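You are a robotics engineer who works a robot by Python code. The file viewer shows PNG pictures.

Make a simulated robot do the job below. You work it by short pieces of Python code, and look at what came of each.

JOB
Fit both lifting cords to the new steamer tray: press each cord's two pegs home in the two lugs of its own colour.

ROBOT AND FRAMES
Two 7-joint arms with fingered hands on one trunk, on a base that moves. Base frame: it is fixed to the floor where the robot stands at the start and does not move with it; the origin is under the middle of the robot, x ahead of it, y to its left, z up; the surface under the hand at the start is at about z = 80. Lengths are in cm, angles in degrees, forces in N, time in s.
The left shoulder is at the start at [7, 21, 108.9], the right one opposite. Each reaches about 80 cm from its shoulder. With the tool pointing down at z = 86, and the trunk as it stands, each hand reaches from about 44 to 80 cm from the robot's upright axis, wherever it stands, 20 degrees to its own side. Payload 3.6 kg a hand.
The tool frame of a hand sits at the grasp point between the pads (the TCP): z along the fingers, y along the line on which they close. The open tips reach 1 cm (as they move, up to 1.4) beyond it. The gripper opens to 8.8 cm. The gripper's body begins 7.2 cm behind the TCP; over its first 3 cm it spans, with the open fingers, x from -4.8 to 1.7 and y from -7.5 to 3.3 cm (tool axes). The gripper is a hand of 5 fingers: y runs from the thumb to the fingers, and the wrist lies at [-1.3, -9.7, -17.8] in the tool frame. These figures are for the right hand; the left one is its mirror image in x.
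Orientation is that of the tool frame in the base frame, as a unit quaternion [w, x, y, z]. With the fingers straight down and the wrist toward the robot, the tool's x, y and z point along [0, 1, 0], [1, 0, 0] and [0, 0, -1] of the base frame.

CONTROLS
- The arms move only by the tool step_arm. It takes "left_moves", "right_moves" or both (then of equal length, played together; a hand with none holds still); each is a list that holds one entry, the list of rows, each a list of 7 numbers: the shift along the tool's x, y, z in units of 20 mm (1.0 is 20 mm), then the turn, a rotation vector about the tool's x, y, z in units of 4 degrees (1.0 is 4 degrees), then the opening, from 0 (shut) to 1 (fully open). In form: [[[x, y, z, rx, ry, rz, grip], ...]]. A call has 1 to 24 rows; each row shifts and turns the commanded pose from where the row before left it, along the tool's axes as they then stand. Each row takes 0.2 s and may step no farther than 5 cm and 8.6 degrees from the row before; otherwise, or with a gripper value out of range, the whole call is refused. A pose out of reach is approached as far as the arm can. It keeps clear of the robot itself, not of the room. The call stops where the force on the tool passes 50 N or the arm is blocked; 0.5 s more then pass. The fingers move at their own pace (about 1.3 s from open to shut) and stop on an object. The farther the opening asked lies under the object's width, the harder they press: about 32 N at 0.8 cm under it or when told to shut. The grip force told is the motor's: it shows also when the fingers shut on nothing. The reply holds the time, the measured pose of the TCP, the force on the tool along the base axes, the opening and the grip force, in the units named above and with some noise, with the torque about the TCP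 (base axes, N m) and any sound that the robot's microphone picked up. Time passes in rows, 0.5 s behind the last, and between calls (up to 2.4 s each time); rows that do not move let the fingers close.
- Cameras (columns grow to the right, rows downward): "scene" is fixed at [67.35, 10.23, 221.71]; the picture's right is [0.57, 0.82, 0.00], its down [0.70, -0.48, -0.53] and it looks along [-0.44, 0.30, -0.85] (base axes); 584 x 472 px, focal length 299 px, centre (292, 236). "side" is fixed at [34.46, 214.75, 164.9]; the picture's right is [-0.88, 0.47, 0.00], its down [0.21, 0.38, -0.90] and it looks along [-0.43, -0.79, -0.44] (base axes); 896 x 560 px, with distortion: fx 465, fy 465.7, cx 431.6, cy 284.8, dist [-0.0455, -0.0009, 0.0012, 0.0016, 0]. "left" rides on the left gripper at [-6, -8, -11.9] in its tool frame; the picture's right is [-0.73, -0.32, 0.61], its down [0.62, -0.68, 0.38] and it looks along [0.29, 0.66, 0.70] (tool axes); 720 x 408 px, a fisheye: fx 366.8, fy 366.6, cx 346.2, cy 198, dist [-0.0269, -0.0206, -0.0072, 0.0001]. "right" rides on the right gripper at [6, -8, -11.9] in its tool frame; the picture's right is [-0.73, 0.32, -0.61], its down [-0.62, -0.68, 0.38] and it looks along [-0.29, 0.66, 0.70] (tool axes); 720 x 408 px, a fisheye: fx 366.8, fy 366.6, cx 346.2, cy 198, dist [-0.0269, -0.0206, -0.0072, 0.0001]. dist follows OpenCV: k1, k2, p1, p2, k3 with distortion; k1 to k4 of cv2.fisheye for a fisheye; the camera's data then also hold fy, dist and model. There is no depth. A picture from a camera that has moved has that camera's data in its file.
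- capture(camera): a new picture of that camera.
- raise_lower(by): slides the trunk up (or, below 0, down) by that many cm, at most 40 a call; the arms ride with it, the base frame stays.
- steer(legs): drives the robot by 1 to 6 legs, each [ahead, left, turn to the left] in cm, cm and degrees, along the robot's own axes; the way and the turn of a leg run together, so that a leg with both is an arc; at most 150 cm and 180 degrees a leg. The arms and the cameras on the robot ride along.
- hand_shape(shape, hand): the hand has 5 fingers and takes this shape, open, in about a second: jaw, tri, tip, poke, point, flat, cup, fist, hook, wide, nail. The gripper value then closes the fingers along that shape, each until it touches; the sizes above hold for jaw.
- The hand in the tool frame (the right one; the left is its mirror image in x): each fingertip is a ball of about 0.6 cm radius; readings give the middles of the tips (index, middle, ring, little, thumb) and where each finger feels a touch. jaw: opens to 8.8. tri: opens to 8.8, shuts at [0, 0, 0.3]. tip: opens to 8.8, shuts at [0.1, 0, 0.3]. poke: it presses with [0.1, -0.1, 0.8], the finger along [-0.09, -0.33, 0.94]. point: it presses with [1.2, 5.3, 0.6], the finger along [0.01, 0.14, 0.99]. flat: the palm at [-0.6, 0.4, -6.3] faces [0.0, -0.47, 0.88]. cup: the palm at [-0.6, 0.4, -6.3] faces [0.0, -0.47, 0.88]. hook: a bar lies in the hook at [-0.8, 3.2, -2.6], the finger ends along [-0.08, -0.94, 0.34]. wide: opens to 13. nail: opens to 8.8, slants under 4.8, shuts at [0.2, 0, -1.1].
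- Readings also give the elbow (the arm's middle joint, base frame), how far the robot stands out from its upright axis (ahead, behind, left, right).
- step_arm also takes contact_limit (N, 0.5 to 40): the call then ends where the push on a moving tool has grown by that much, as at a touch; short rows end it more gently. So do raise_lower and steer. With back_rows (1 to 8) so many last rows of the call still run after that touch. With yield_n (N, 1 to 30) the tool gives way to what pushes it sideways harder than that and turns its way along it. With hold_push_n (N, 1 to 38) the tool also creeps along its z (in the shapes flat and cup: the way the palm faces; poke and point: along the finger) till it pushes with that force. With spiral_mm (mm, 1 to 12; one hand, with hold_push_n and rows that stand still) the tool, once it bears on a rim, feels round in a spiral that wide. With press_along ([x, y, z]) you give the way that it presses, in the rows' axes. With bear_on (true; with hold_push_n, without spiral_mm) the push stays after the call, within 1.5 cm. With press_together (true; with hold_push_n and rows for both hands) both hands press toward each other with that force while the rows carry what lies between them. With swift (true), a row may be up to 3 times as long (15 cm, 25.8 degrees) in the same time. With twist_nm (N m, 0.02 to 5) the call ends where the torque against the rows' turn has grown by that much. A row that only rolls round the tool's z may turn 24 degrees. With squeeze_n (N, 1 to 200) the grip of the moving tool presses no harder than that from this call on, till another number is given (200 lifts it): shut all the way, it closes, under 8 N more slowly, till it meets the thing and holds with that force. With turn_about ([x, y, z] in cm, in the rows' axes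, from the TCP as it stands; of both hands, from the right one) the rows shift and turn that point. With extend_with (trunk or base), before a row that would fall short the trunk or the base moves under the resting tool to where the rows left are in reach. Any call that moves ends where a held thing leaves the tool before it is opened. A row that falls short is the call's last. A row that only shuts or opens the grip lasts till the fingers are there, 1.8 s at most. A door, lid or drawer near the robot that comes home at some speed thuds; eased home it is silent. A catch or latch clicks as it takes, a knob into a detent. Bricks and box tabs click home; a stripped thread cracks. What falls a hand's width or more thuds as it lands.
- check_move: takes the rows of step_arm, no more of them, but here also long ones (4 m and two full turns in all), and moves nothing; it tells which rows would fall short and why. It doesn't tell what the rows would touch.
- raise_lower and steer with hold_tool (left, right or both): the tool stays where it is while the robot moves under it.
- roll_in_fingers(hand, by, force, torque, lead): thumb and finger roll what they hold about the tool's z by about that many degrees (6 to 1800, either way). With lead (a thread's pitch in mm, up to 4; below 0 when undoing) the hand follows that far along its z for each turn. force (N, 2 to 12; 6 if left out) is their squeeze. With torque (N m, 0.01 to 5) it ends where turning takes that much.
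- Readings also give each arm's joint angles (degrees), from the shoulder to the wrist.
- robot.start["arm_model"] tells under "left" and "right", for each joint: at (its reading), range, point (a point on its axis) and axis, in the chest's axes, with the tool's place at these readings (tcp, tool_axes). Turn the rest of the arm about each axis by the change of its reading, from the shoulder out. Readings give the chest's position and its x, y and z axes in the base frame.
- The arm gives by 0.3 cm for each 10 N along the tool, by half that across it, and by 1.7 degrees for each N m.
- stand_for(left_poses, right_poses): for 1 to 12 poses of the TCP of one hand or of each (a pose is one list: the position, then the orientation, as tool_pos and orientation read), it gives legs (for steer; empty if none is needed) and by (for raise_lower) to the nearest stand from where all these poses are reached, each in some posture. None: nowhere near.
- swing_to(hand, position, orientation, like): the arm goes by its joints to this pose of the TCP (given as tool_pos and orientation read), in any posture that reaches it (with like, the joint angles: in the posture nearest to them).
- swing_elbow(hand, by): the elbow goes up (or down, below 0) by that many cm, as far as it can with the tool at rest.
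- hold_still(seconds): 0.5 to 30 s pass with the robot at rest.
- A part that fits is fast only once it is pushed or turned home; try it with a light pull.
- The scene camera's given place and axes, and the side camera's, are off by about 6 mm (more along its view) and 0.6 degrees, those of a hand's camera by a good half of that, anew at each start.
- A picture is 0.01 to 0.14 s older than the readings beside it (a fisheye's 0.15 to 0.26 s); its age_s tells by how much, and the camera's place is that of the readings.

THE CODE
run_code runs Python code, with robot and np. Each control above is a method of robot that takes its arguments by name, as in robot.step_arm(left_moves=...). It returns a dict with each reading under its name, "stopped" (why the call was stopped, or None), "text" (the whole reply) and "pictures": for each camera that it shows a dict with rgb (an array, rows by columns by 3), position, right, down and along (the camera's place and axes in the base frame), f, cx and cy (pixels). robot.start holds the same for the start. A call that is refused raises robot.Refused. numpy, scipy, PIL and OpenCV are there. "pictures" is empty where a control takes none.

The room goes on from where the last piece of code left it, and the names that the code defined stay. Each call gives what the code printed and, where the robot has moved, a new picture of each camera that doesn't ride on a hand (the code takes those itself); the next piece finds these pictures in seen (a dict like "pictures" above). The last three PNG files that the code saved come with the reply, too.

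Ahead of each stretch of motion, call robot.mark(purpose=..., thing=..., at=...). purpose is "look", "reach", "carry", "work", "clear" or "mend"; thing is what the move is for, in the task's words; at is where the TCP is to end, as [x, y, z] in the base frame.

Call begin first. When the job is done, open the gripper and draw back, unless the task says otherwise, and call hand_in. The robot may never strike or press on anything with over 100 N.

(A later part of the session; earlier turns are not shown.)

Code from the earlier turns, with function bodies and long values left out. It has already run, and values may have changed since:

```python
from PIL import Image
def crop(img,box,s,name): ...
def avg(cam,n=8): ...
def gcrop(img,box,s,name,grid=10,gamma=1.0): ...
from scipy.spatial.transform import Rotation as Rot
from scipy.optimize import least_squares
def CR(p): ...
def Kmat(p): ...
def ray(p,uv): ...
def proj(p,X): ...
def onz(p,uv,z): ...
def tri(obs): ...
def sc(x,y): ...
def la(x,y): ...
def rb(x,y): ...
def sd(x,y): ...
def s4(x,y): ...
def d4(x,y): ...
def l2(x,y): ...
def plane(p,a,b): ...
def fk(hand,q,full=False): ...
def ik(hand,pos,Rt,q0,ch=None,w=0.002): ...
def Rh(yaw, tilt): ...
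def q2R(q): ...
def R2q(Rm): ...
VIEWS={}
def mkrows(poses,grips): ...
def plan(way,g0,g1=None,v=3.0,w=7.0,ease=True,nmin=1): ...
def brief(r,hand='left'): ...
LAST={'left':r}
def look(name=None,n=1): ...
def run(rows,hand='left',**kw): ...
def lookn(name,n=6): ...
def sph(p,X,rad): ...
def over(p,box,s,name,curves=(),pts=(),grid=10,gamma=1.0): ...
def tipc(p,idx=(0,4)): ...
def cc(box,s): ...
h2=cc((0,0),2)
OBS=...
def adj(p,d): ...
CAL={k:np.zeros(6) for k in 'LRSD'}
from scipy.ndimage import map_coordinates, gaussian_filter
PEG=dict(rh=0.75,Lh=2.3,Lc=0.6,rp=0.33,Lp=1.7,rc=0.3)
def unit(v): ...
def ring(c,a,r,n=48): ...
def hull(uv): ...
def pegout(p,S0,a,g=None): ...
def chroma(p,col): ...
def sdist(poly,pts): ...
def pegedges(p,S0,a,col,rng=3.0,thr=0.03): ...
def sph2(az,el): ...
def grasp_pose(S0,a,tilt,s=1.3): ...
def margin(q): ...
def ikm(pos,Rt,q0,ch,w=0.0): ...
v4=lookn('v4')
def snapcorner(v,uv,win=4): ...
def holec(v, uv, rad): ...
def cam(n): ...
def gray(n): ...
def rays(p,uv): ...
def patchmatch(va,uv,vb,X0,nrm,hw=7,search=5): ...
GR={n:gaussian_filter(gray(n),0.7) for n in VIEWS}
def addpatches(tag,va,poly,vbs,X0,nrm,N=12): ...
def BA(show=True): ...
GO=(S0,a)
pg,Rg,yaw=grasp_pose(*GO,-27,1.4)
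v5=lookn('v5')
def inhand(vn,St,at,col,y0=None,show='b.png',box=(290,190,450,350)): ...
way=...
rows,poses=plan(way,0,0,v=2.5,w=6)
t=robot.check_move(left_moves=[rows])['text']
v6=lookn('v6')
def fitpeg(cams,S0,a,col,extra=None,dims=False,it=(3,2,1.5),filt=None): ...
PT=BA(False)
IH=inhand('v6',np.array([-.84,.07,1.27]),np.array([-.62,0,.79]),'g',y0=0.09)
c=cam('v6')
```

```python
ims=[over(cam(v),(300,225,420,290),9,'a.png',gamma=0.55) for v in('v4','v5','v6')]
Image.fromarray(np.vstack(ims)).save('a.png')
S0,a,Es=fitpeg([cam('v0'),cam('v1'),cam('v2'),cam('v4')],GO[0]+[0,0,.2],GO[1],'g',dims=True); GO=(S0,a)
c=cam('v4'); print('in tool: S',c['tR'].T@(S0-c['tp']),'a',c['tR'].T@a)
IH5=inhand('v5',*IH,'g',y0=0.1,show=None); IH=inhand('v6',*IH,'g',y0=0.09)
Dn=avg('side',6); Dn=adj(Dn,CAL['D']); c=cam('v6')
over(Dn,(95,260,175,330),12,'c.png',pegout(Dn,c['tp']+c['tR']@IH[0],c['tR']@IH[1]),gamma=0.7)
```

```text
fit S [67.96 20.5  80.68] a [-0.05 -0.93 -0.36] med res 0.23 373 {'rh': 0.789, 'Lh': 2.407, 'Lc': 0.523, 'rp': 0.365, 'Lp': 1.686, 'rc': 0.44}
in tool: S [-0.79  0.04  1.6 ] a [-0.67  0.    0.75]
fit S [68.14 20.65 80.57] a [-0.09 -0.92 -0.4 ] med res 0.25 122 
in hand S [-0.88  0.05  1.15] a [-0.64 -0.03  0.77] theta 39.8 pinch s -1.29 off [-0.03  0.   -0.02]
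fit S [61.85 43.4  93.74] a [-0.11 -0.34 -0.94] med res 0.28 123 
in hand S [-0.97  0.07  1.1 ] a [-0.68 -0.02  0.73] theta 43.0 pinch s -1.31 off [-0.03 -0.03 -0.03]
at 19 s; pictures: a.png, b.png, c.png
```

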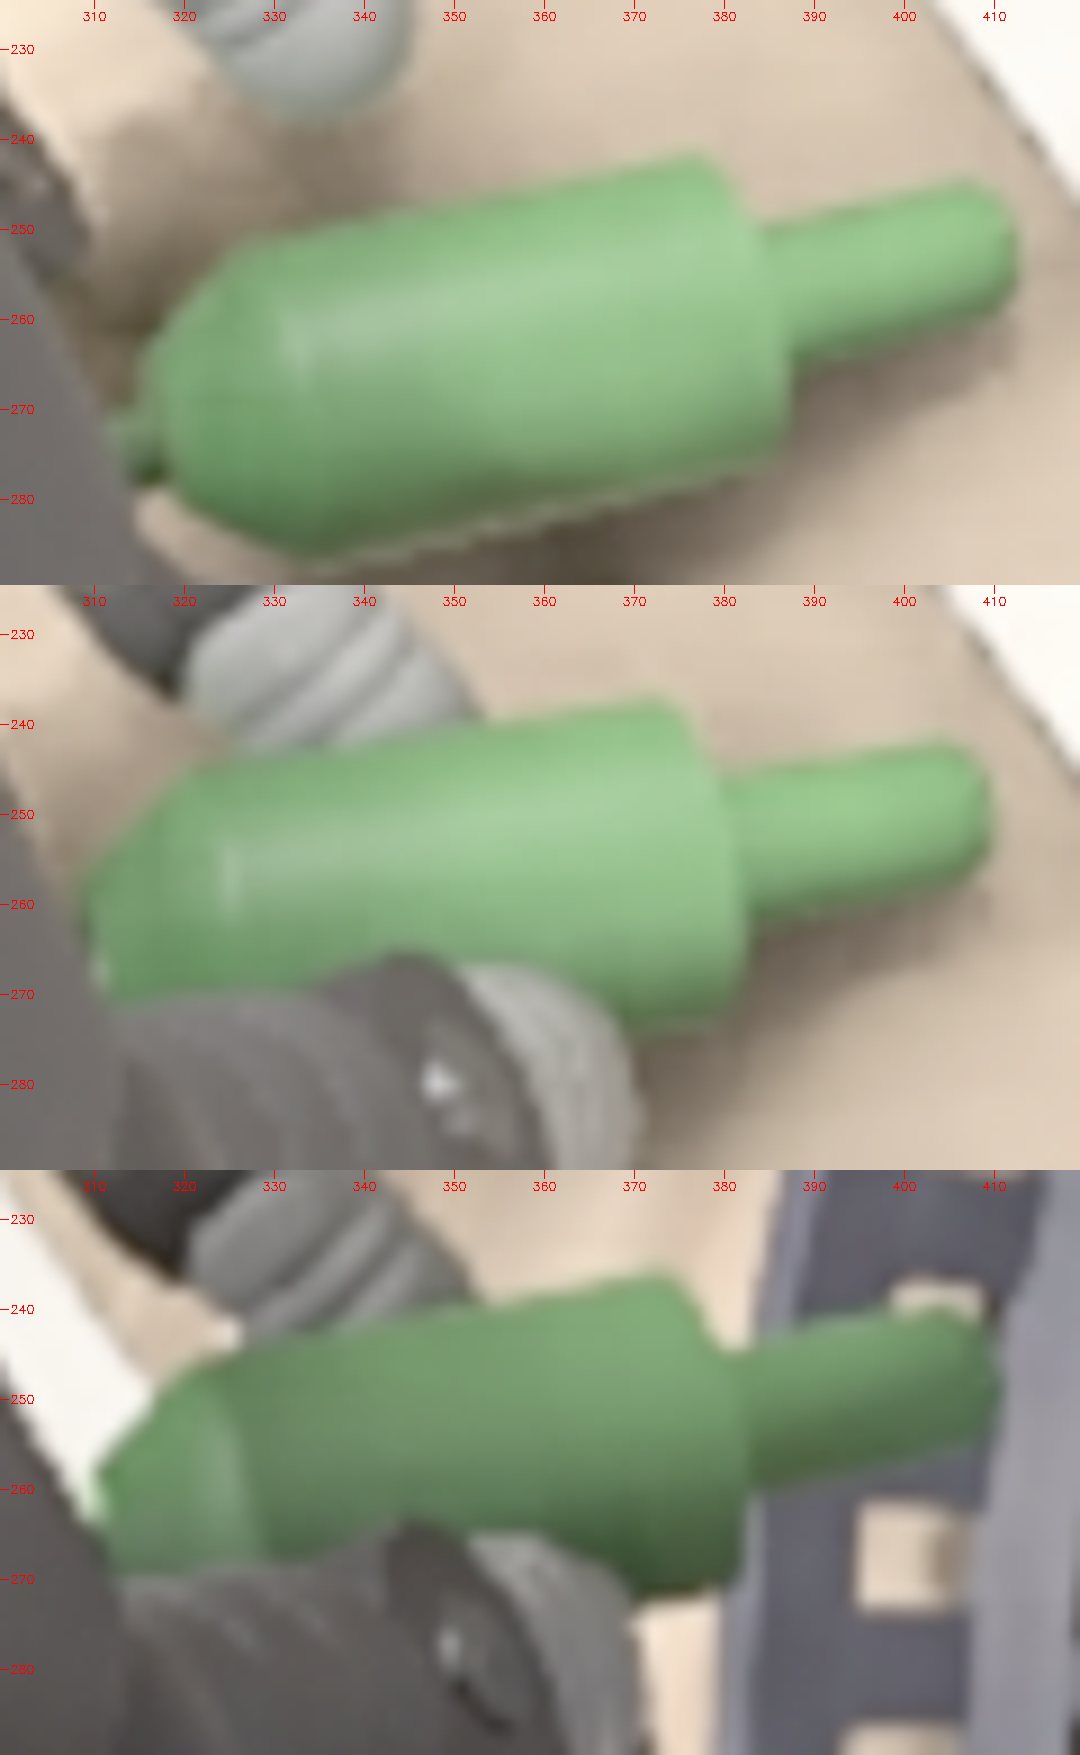

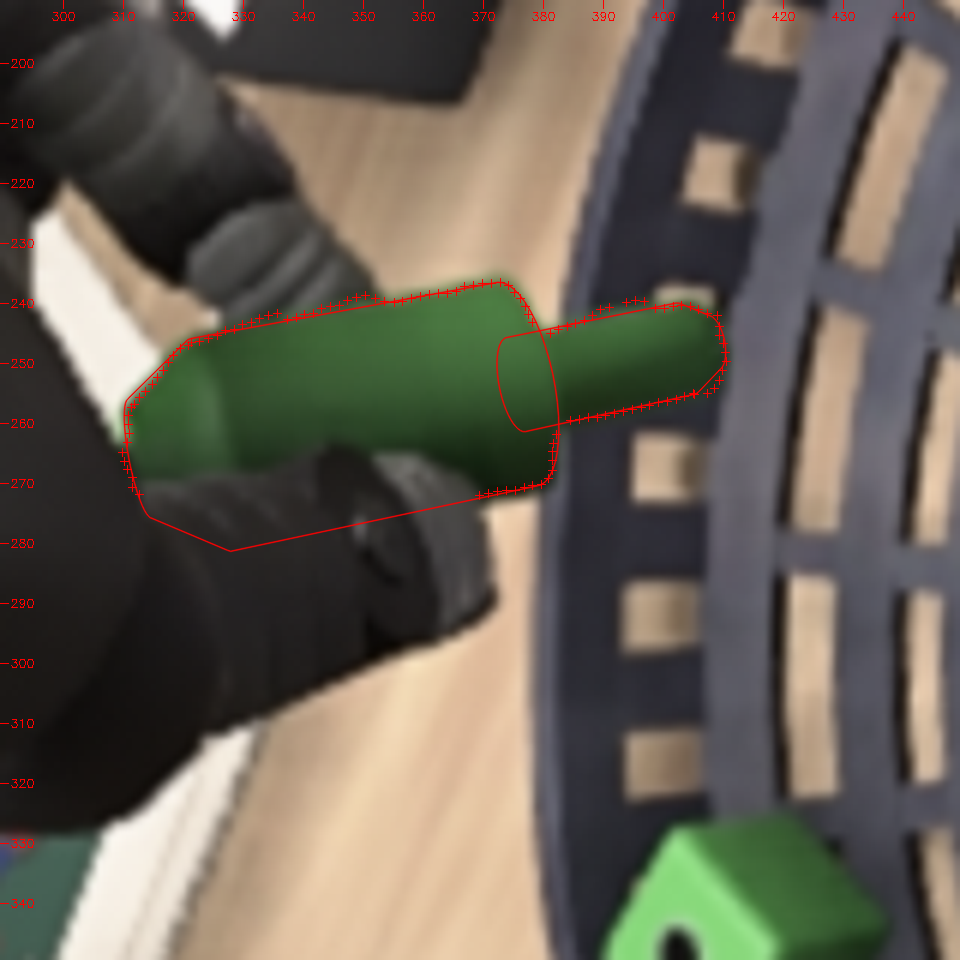

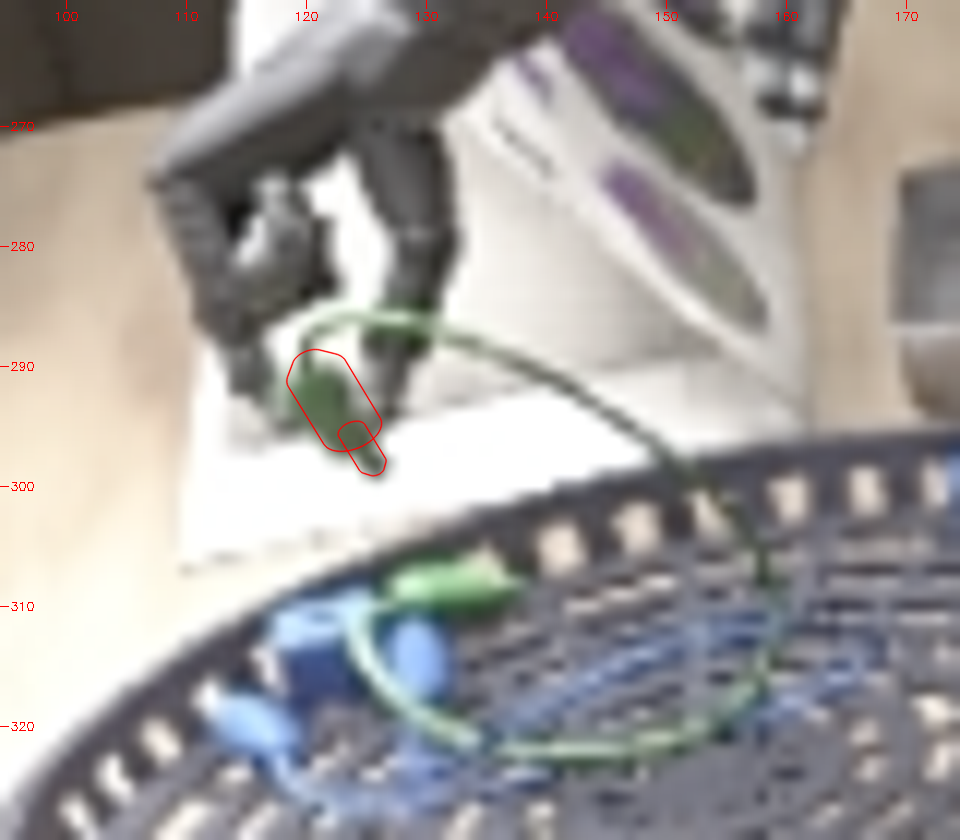

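```python
def init(b,t):
    a=unit(t-b); return b+a*(PEG['Lh']+PEG['Lc']),a
GI=fitpeg([cam('v0'),cam('v1')],*init(PT['gib'],PT['git']),'g')[:2]
GI6=fitpeg([cam('v6')],*GI,'g',extra=lambda S,b:(S-GI[0])/0.3,it=(6,3,2))[:2]
B1=fitpeg([cam('v0'),cam('v1'),cam('v6')],*init(PT['b1b'],PT['b1b']+[0,-4,0]),'b',it=(4,3,2))[:2]
B2=fitpeg([cam('v0'),cam('v1'),cam('v6')],*init(PT['b2b'],PT['b2t']),'b',it=(4,3,2))[:2]
C0=np.mean([PT[k] for k in('Bnear','Bfar','Gnear','Gfar')],0); print('centre',C0)
def circ(r,z): t=np.linspace(0,2*np.pi,200); return np.c_[C0[0]+r*np.cos(t),C0[1]+r*np.sin(t),np.full(200,z)]
c=cam('v6')
over(c,(480,0,660,150),7,'a.png',pegout(c,*GI)+pegout(c,*B1)+pegout(c,*B2)+[proj(c,circ(18,82.9)),proj(c,circ(17.5,80.3))])
c=cam('v1')
over(c,(300,180,560,330),5,'b.png',pegout(c,*GI)+pegout(c,*B1)+pegout(c,*B2)+[proj(c,circ(18,82.9)),proj(c,circ(17.5,80.3))])
ch=np.array(LAST['left']['chest position']); qn=np.array(LAST['left']['left_joint angles'])
for tl in (-10,-20):
    p_,R_,y_=grasp_pose(*GI,tl); q,e=ikm(p_,R_,np.array([-55,135,50,66,141,-41,10.]),ch); print(tl,y_,p_,q.round(),e)
```

```text
fit S [62.37 28.11 81.52] a [-0.65 -0.68 -0.34] med res 0.56 120 
fit S [61.94 28.28 82.03] a [-0.53 -0.68 -0.51] med res 0.44 97 
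fit S [63.52 31.8  81.45] a [-0.07 -1.    0.03] med res 0.52 180 
fit S [68.09 33.79 81.7 ] a [ 0.41 -0.91 -0.04] med res 0.56 202 
centre [55.86 42.82 82.84]
-10 -43.5577902157681 [63.24 28.99 82.31] [-63. 139.  55.  53. 147. -66. -41.] 0.014891968803928872
-20 -43.5577902157681 [63.28 29.03 82.3 ] [-65. 144.  47.  42. 163. -75. -45.] 0.5918727538816313
at 19 s; pictures: a.png, b.png
```

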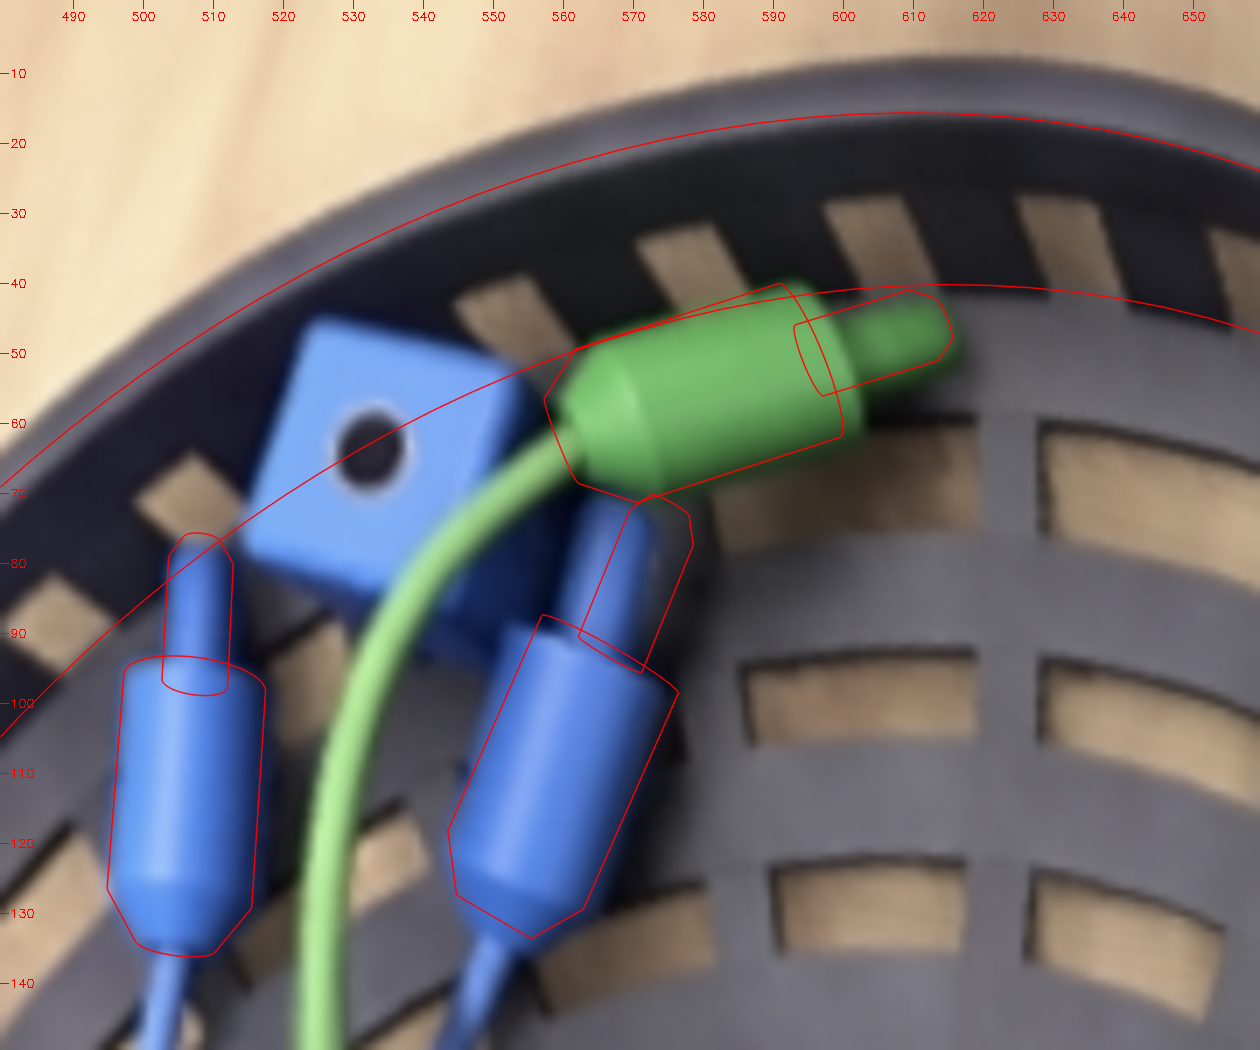

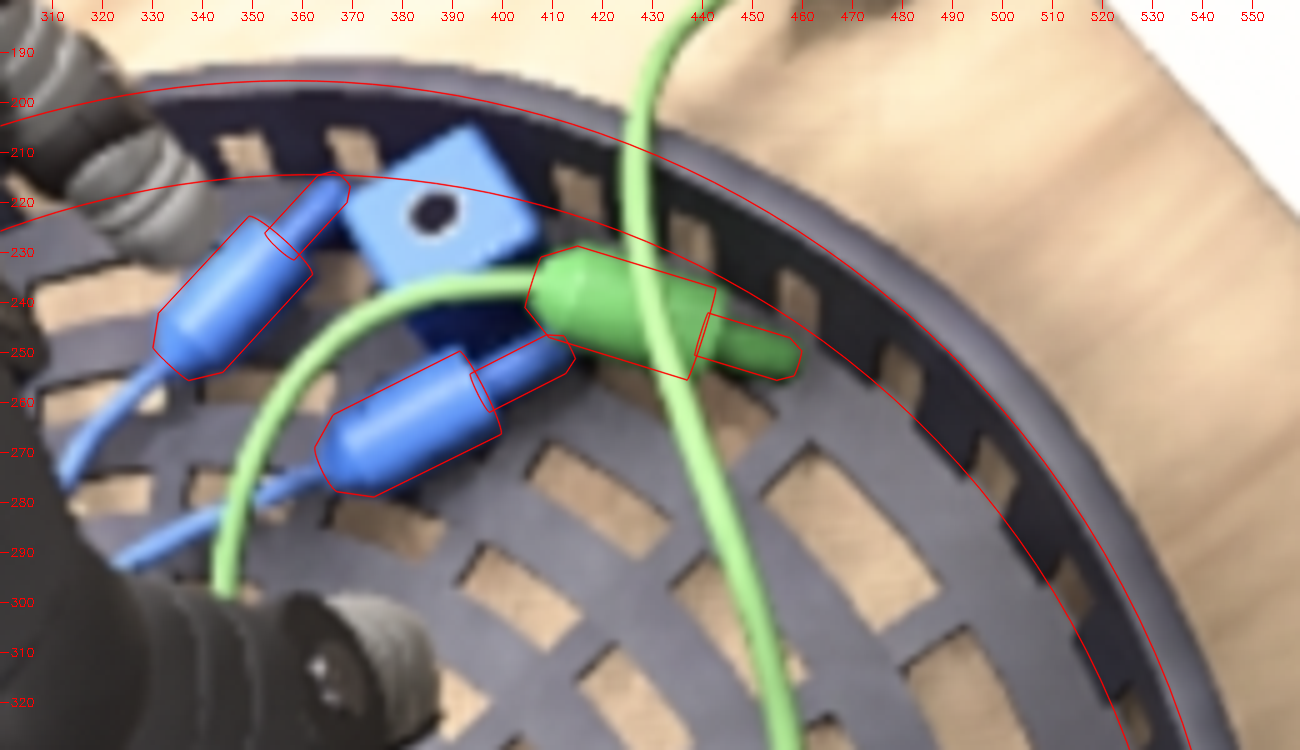

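```python
def insR(at,yaw):
    R0=Rh(yaw,47); b=R0@at; ax=np.cross(b,[0,0,-1.]); ang=np.arcsin(np.linalg.norm(ax))
    return Rot.from_rotvec(unit(ax)*ang).as_matrix()@R0
def tipt(IH): return IH[0]+IH[1]*PEG['Lp']
Ri=insR(IH[1],-20)
robot.mark(purpose="carry",thing="green cord's first peg to the near green lug, drawing the other end off the wall",at=[45.5,54.6,86.0])
way=[(v6['tp'],v6['tR']),(np.array([52,52,99.]),Rh(-18,36)),(np.array([41.5,58,99.]),Ri)]
rows,poses=plan(way,0,0,v=2.2,w=6)
t=robot.check_move(left_moves=[rows])['text']; print(t)
assert t.startswith('every')
r=run(rows)
v7=lookn('v7'); print(v7['tp'])
def views(name='a.png'):
    Sn=adj(avg('scene',4),CAL['S']); Dn=adj(avg('side',4),CAL['D'])
    i1=over(Sn,(275,290,395,420),6,name); i2=over(Dn,(85,250,215,358),7,name,gamma=0.75)
    h=max(i1.shape[0],i2.shape[0]); pad=lambda i:np.pad(i,((0,h-i.shape[0]),(0,0),(0,0)))
    Image.fromarray(np.hstack([pad(i1),pad(i2)])).save(name); return Sn,Dn
Sn,Dn=views()
over(cam('v7'),(0,0,720,408),2,'c.png',grid=20)
```

```text
every row is in reach
left fingertips at the last pose, as now bent (base frame): [[42.7, 57.6, 98.7], [40.3, 55.4, 102.9], [40.4, 56.0, 104.3], [40.3, 56.5, 105.3], [40.5, 58.3, 98.7]]
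{'stopped': None, 'clock': 22.7, 'tool_pos': [41.65, 57.95, 98.85], 'orientation': [-0.201, 0.76, 0.538, 0.303], 'ft_force': [0.9, -0.2, -0.2], 'ft_torque': [0.0, -0.01, 0.0], 'gripper_width': 1.47, 'finger_force': 32.0, 'fingertips': [[-0.15, 1.19, 0.16], [0.64, -0.25, -4.93], [2.11, -0.33, -5.49], [3.08, -0.5, -5.92], [-0.28, -1.02, 0.13]], 'touch': [[-0.09, 0.99, 0.21], None, None, None, [-0.27, -0.66, 0.11]], 'joint angles': [43.0, 105.5, -9.0, 98.2, 84.9, -71.8, -31.1], 'elbow': [3.94, 50.48, 96.6], "left joints allow a turn about the tool's z of": [70.0, -110.0]}
  >> left joints allow a turn about the tool's z of: [70.0, -110.0]
[41.66 57.97 98.91]
at 23 s; pictures: scene, side, a.png, c.png
```

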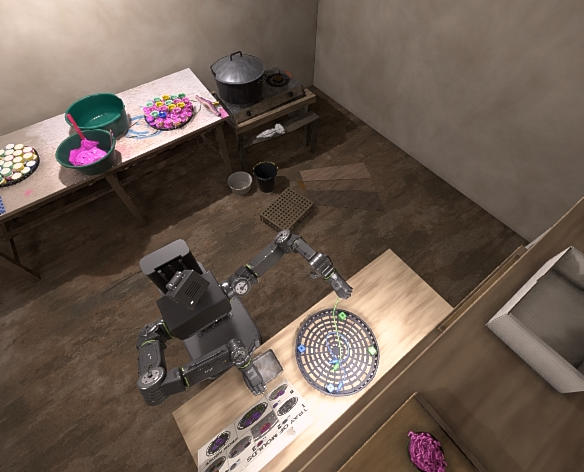

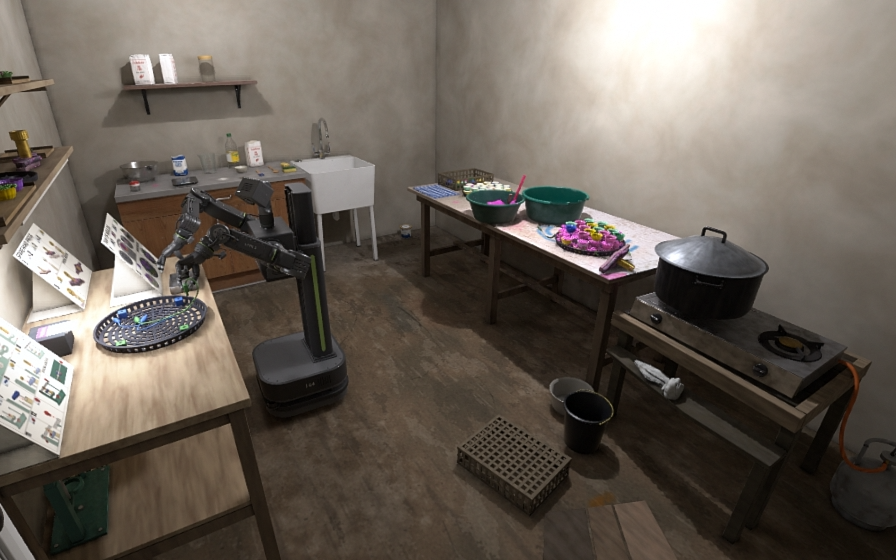

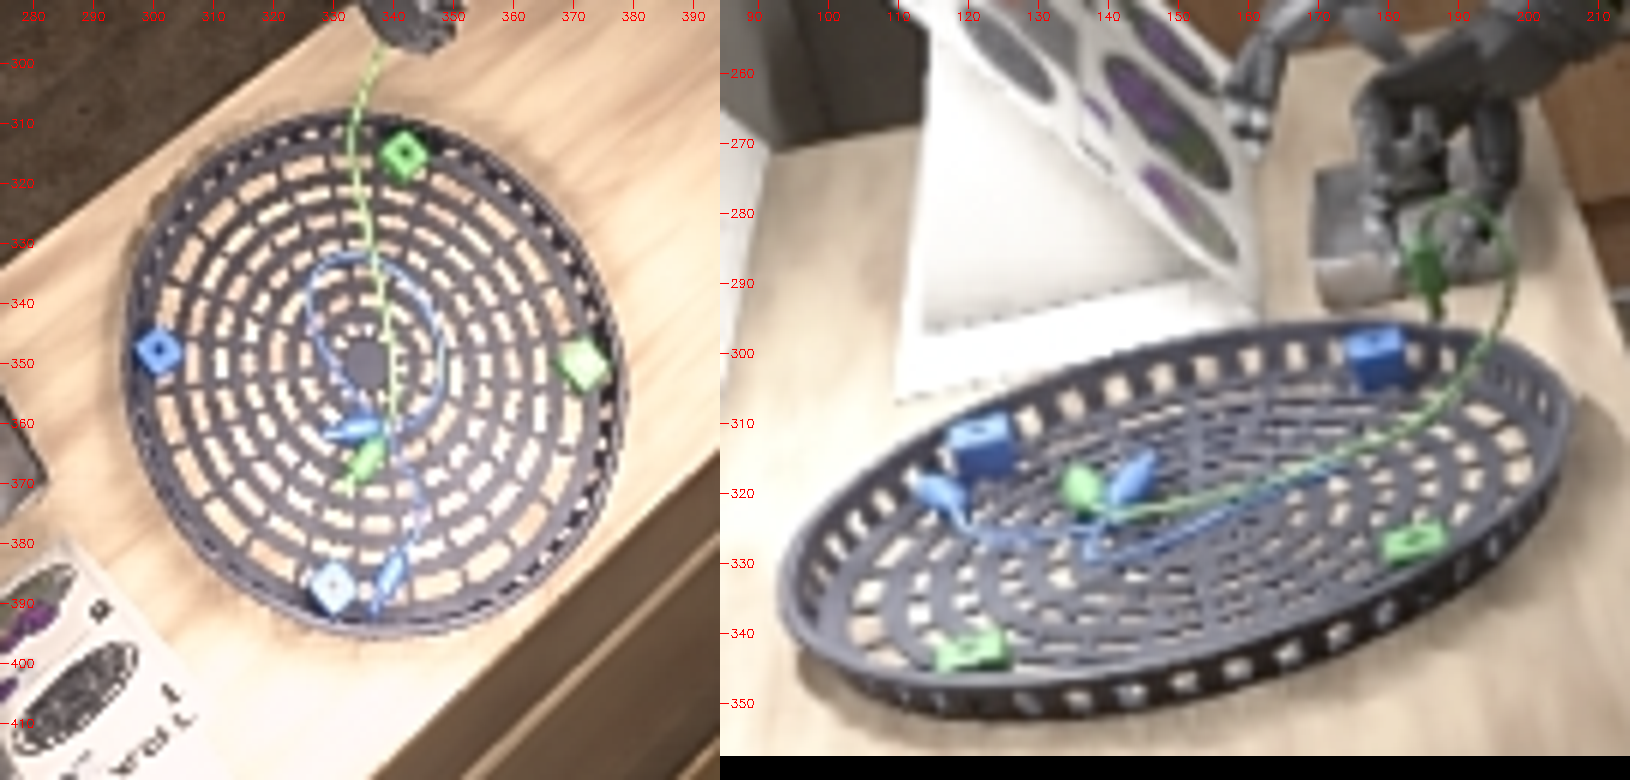

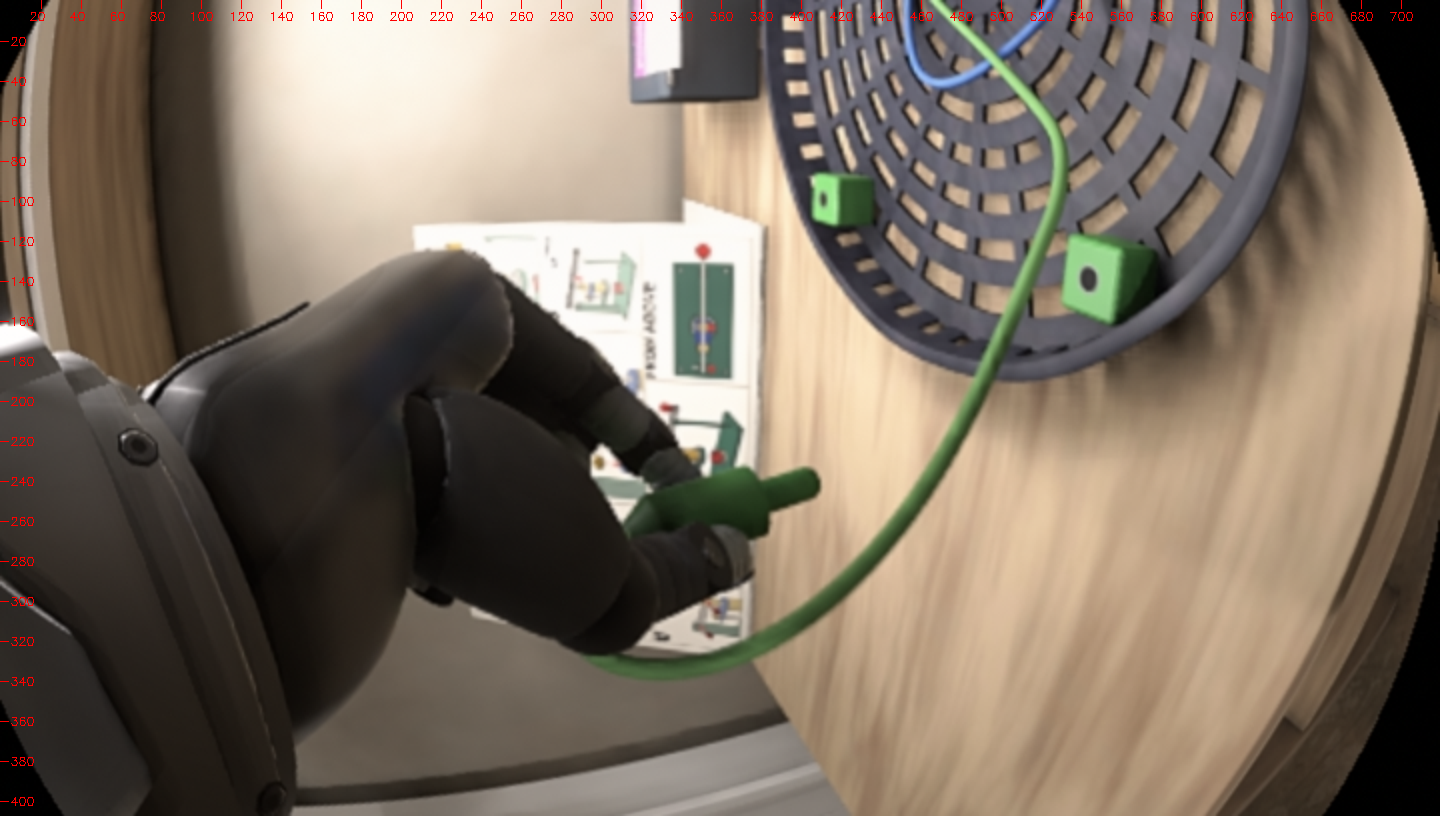

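```python
def inhand(vn,St,at,col,y0=None,show='b.png',box=(290,190,450,350),it=(8,5,3,2,1.5),ysd=0.06):
    c=cam(vn); pc=(c['tips'][0]+c['tips'][4])/2; ax=unit(c['tips'][0]-c['tips'][4])
    def extra(S,b):
        St=c['tR'].T@(S-c['tp']); bt=c['tR'].T@b; d=pc-St; off=d-bt*(d@bt)
        return [(off@ax)/0.03,(off@np.cross(ax,bt))/0.08,(bt@ax)/ysd]
    S,b,Es=fitpeg([c],c['tp']+c['tR']@St,c['tR']@at,col,extra=extra,it=it)
    St=c['tR'].T@(S-c['tp']); at=c['tR'].T@b; d=pc-St
    print('in hand S',St,'a',at.round(3),'theta',np.degrees(np.arctan2(-at[0],at[2])).round(1),'pinch s',(d@at).round(2),'off',d-at*(d@at),'a.ax',(at@ax).round(3),'tip',St+at*PEG['Lp'])
    if show: over(c,box,6,show,pegout(c,S,b),[Es[0][:,1:]],gamma=0.6)
    return St,at
GR['v7']=gaussian_filter(gray('v7'),0.7)
OBS['Gnear']['v7']=holec('v7',h2(1088,279),8.5); OBS['Gfar']['v7']=holec('v7',h2(823,199),5)
print(OBS['Gnear']['v7'],proj(cam('v7'),PT['Gnear']),OBS['Gfar']['v7'],proj(cam('v7'),PT['Gfar']))
PT=BA(False); print(); print({k:PT[k] for k in('Bnear','Bfar','Gnear','Gfar')})
IH=inhand('v7',*IH,'g')
c=cam('v7'); over(c,(395,70,595,175),6,'a.png',pts=[proj(c,PT['Gfar']),proj(c,PT['Gnear'])])
Dn=adj(avg('side',6),CAL['D'])
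over(Dn,(165,265,215,305),20,'c.png',pegout(Dn,c['tp']+c['tR']@IH[0],c['tR']@IH[1]),gamma=0.7)
```

```text
[543.92 139.13] [543.98 141.51] [410.17  99.12] [411.62 101.98]
{'L': array([ 0.28,  0.09, -0.63, -0.1 ,  0.21,  0.29]), 'R': array([ 0.62,  0.02, -0.5 , -0.  , -0.22,  0.1 ]), 'S': array([ 0.02, -0.08, -0.17,  0.02,  0.13, -0.19]), 'D': array([ 0.21, -0.26, -0.12, -0.18, -0.04, -0.  ])} [0.03 0.04 0.06 0.07 0.09 0.08] rms 0.6152532264334073
{'v0': [0.01, 0.0, -0.02, 0.03, -0.01, 0.03], 'v1': [-0.02, 0.01, 0.07, -0.04, -0.04, -0.02], 'v2': [0.0, -0.01, -0.02, -0.01, 0.01, -0.01], 'v4': [0.0, -0.01, -0.03, 0.02, 0.0, 0.01], 'v6': [0.01, -0.03, -0.01, 0.06, 0.03, -0.03], 'v7': [0.01, 0.02, 0.0, -0.04, 0.02, 0.02]}
tip v1 0 [1.73 1.24]; tip v1 4 [ 0.4  -0.15]; tip v2 0 [ 0.34 -0.04]; tip v2 4 [0.98 2.03]; tip v0 0 [-0.88  0.74]; tip v0 4 [-1.98 -1.11]; 
{'Bnear': array([46.48, 30.01, 82.97]), 'Bfar': array([66.13, 30.89, 82.92]), 'Gnear': array([45.43, 54.43, 82.95]), 'Gfar': array([65.04, 55.37, 82.98])}
fit S [41.88 57.92 97.39] a [ 0.11 -0.06 -0.99] med res 0.4 113 
in hand S [-1.01  0.2   1.14] a [-0.69  0.1   0.72] theta 43.7 pinch s -1.28 off [-0.08  0.01 -0.08] a.ax 0.067 tip [-2.17  0.36  2.36]
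at 23 s; pictures: b.png, a.png, c.png
```

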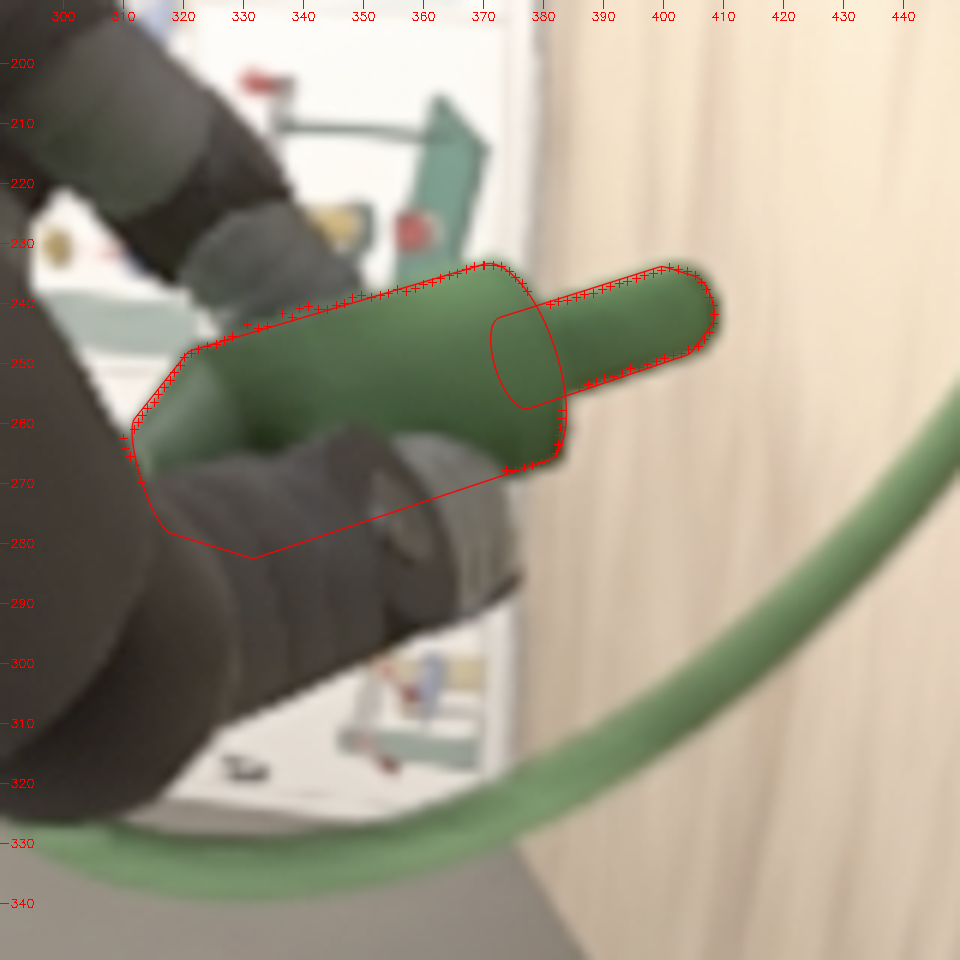

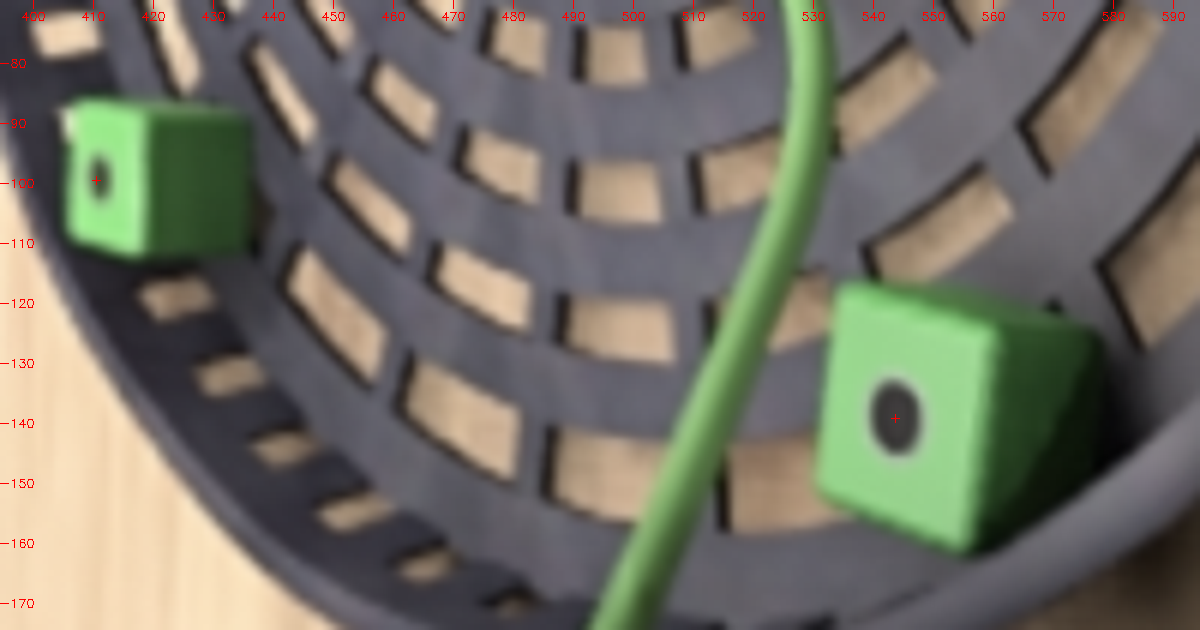

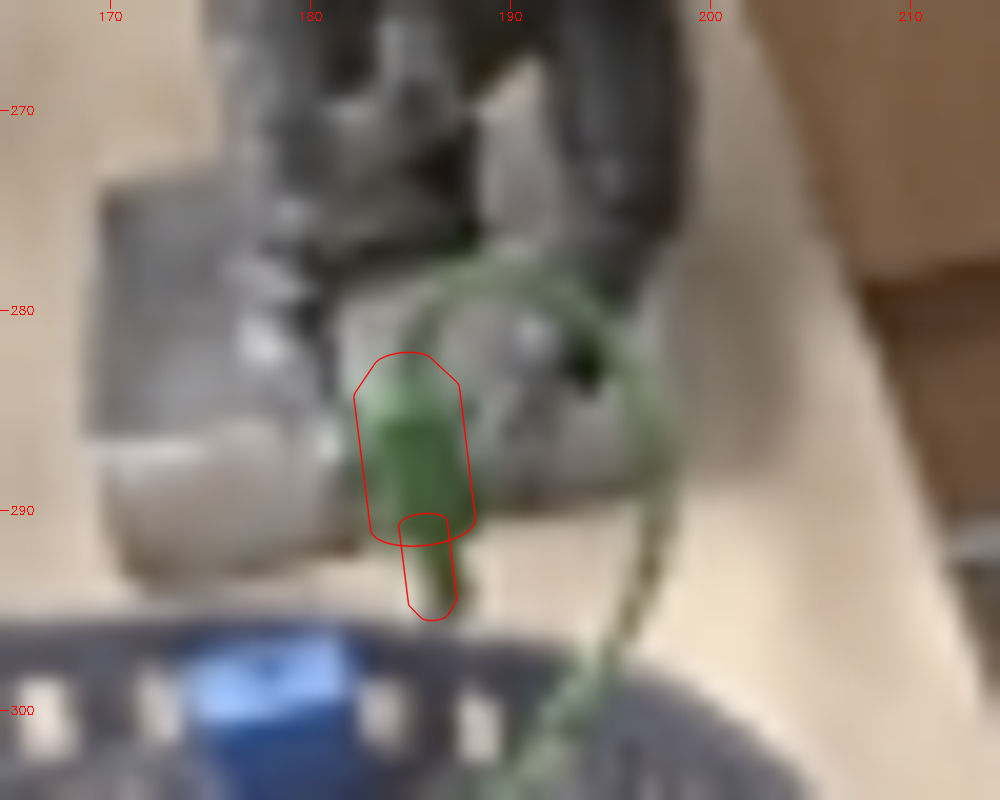

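```python
Ri=insR(unit(IH[1]*[1,0.6,1]),-20)
ph=PT['Gnear']+[0,0,1.3]-Ri@tipt(IH)
way=[(v7['tp'],v7['tR']),(ph+[-0.3,0.3,3.5],Ri),(ph,Ri)]
rows,poses=plan(way,0,0,v=2.0,w=6)
t=robot.check_move(left_moves=[rows])['text']; print(t)
assert t.startswith('every')
r=run(rows)
v8=lookn('v8'); print(ph,v8['tp'])
IH=inhand('v8',*IH,'g',show=None)
c=cam('v8'); Sw=c['tp']+c['tR']@IH[0]; aw=c['tR']@IH[1]; print('tip',Sw+aw*PEG['Lp'],aw)
over(c,(300,180,520,330),6,'b.png',pegout(c,Sw,aw)+[proj(c,ring(PT['Gnear'],np.array([0,0,1.]),0.45))],gamma=0.7)
Dn=adj(avg('side',8),CAL['D'])
over(Dn,(160,295,210,340),20,'c.png',pegout(Dn,Sw,aw),[proj(Dn,PT['Gnear'])],gamma=0.7)
over(c,(0,0,720,408),2,'a.png',grid=20)
```

```text
every row is in reach
left fingertips at the last pose, as now bent (base frame): [[46.3, 54.1, 87.1], [44.2, 51.7, 91.4], [44.4, 52.3, 92.8], [44.4, 52.8, 93.8], [44.1, 54.7, 87.2]]
{'stopped': 'stopped in row 8 (left hand): the held thing left the tool; the commanded pose is now the measured one', 'clock': 24.9, 'tool_pos': [44.78, 54.56, 90.8], 'orientation': [-0.235, 0.766, 0.523, 0.291], 'ft_force': [-0.4, 0.6, 0.4], 'ft_torque': [0.04, 0.02, 0.0], 'gripper_width': 0.07, 'finger_force': 0.0, 'fingertips': [[-0.35, -0.73, -0.09], [0.67, -0.32, -3.99], [2.09, -0.67, -4.76], [3.11, -0.71, -5.22], [0.55, 0.38, -0.07]], 'joint angles': [38.2, 105.4, -17.9, 108.8, 75.8, -64.0, -19.3], 'elbow': [4.67, 51.04, 96.37], "left joints allow a turn about the tool's z of": [90.0, -100.0]}
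  >> left joints allow a turn about the tool's z of: [90.0, -100.0]
  >> heard: thud
  >> stopped in row 8 (left hand): the held thing left the tool; the commanded pose is now the measured one
[45.25 54.43 87.47] [44.9  54.66 90.84]
fit S [45.65 56.07 88.3 ] a [ 0.29  0.43 -0.86] med res 0.08 14 
in hand S [-0.61  0.36  2.92] a [-0.23  0.17  0.96] theta 13.2 pinch s -3.13 off [ 0. -0.  0.] a.ax -0.003 tip [-0.99  0.64  4.54]
tip [46.13 56.79 86.85] [ 0.29  0.43 -0.86]
at 26 s; pictures: scene, side, b.png, c.png, a.png
```

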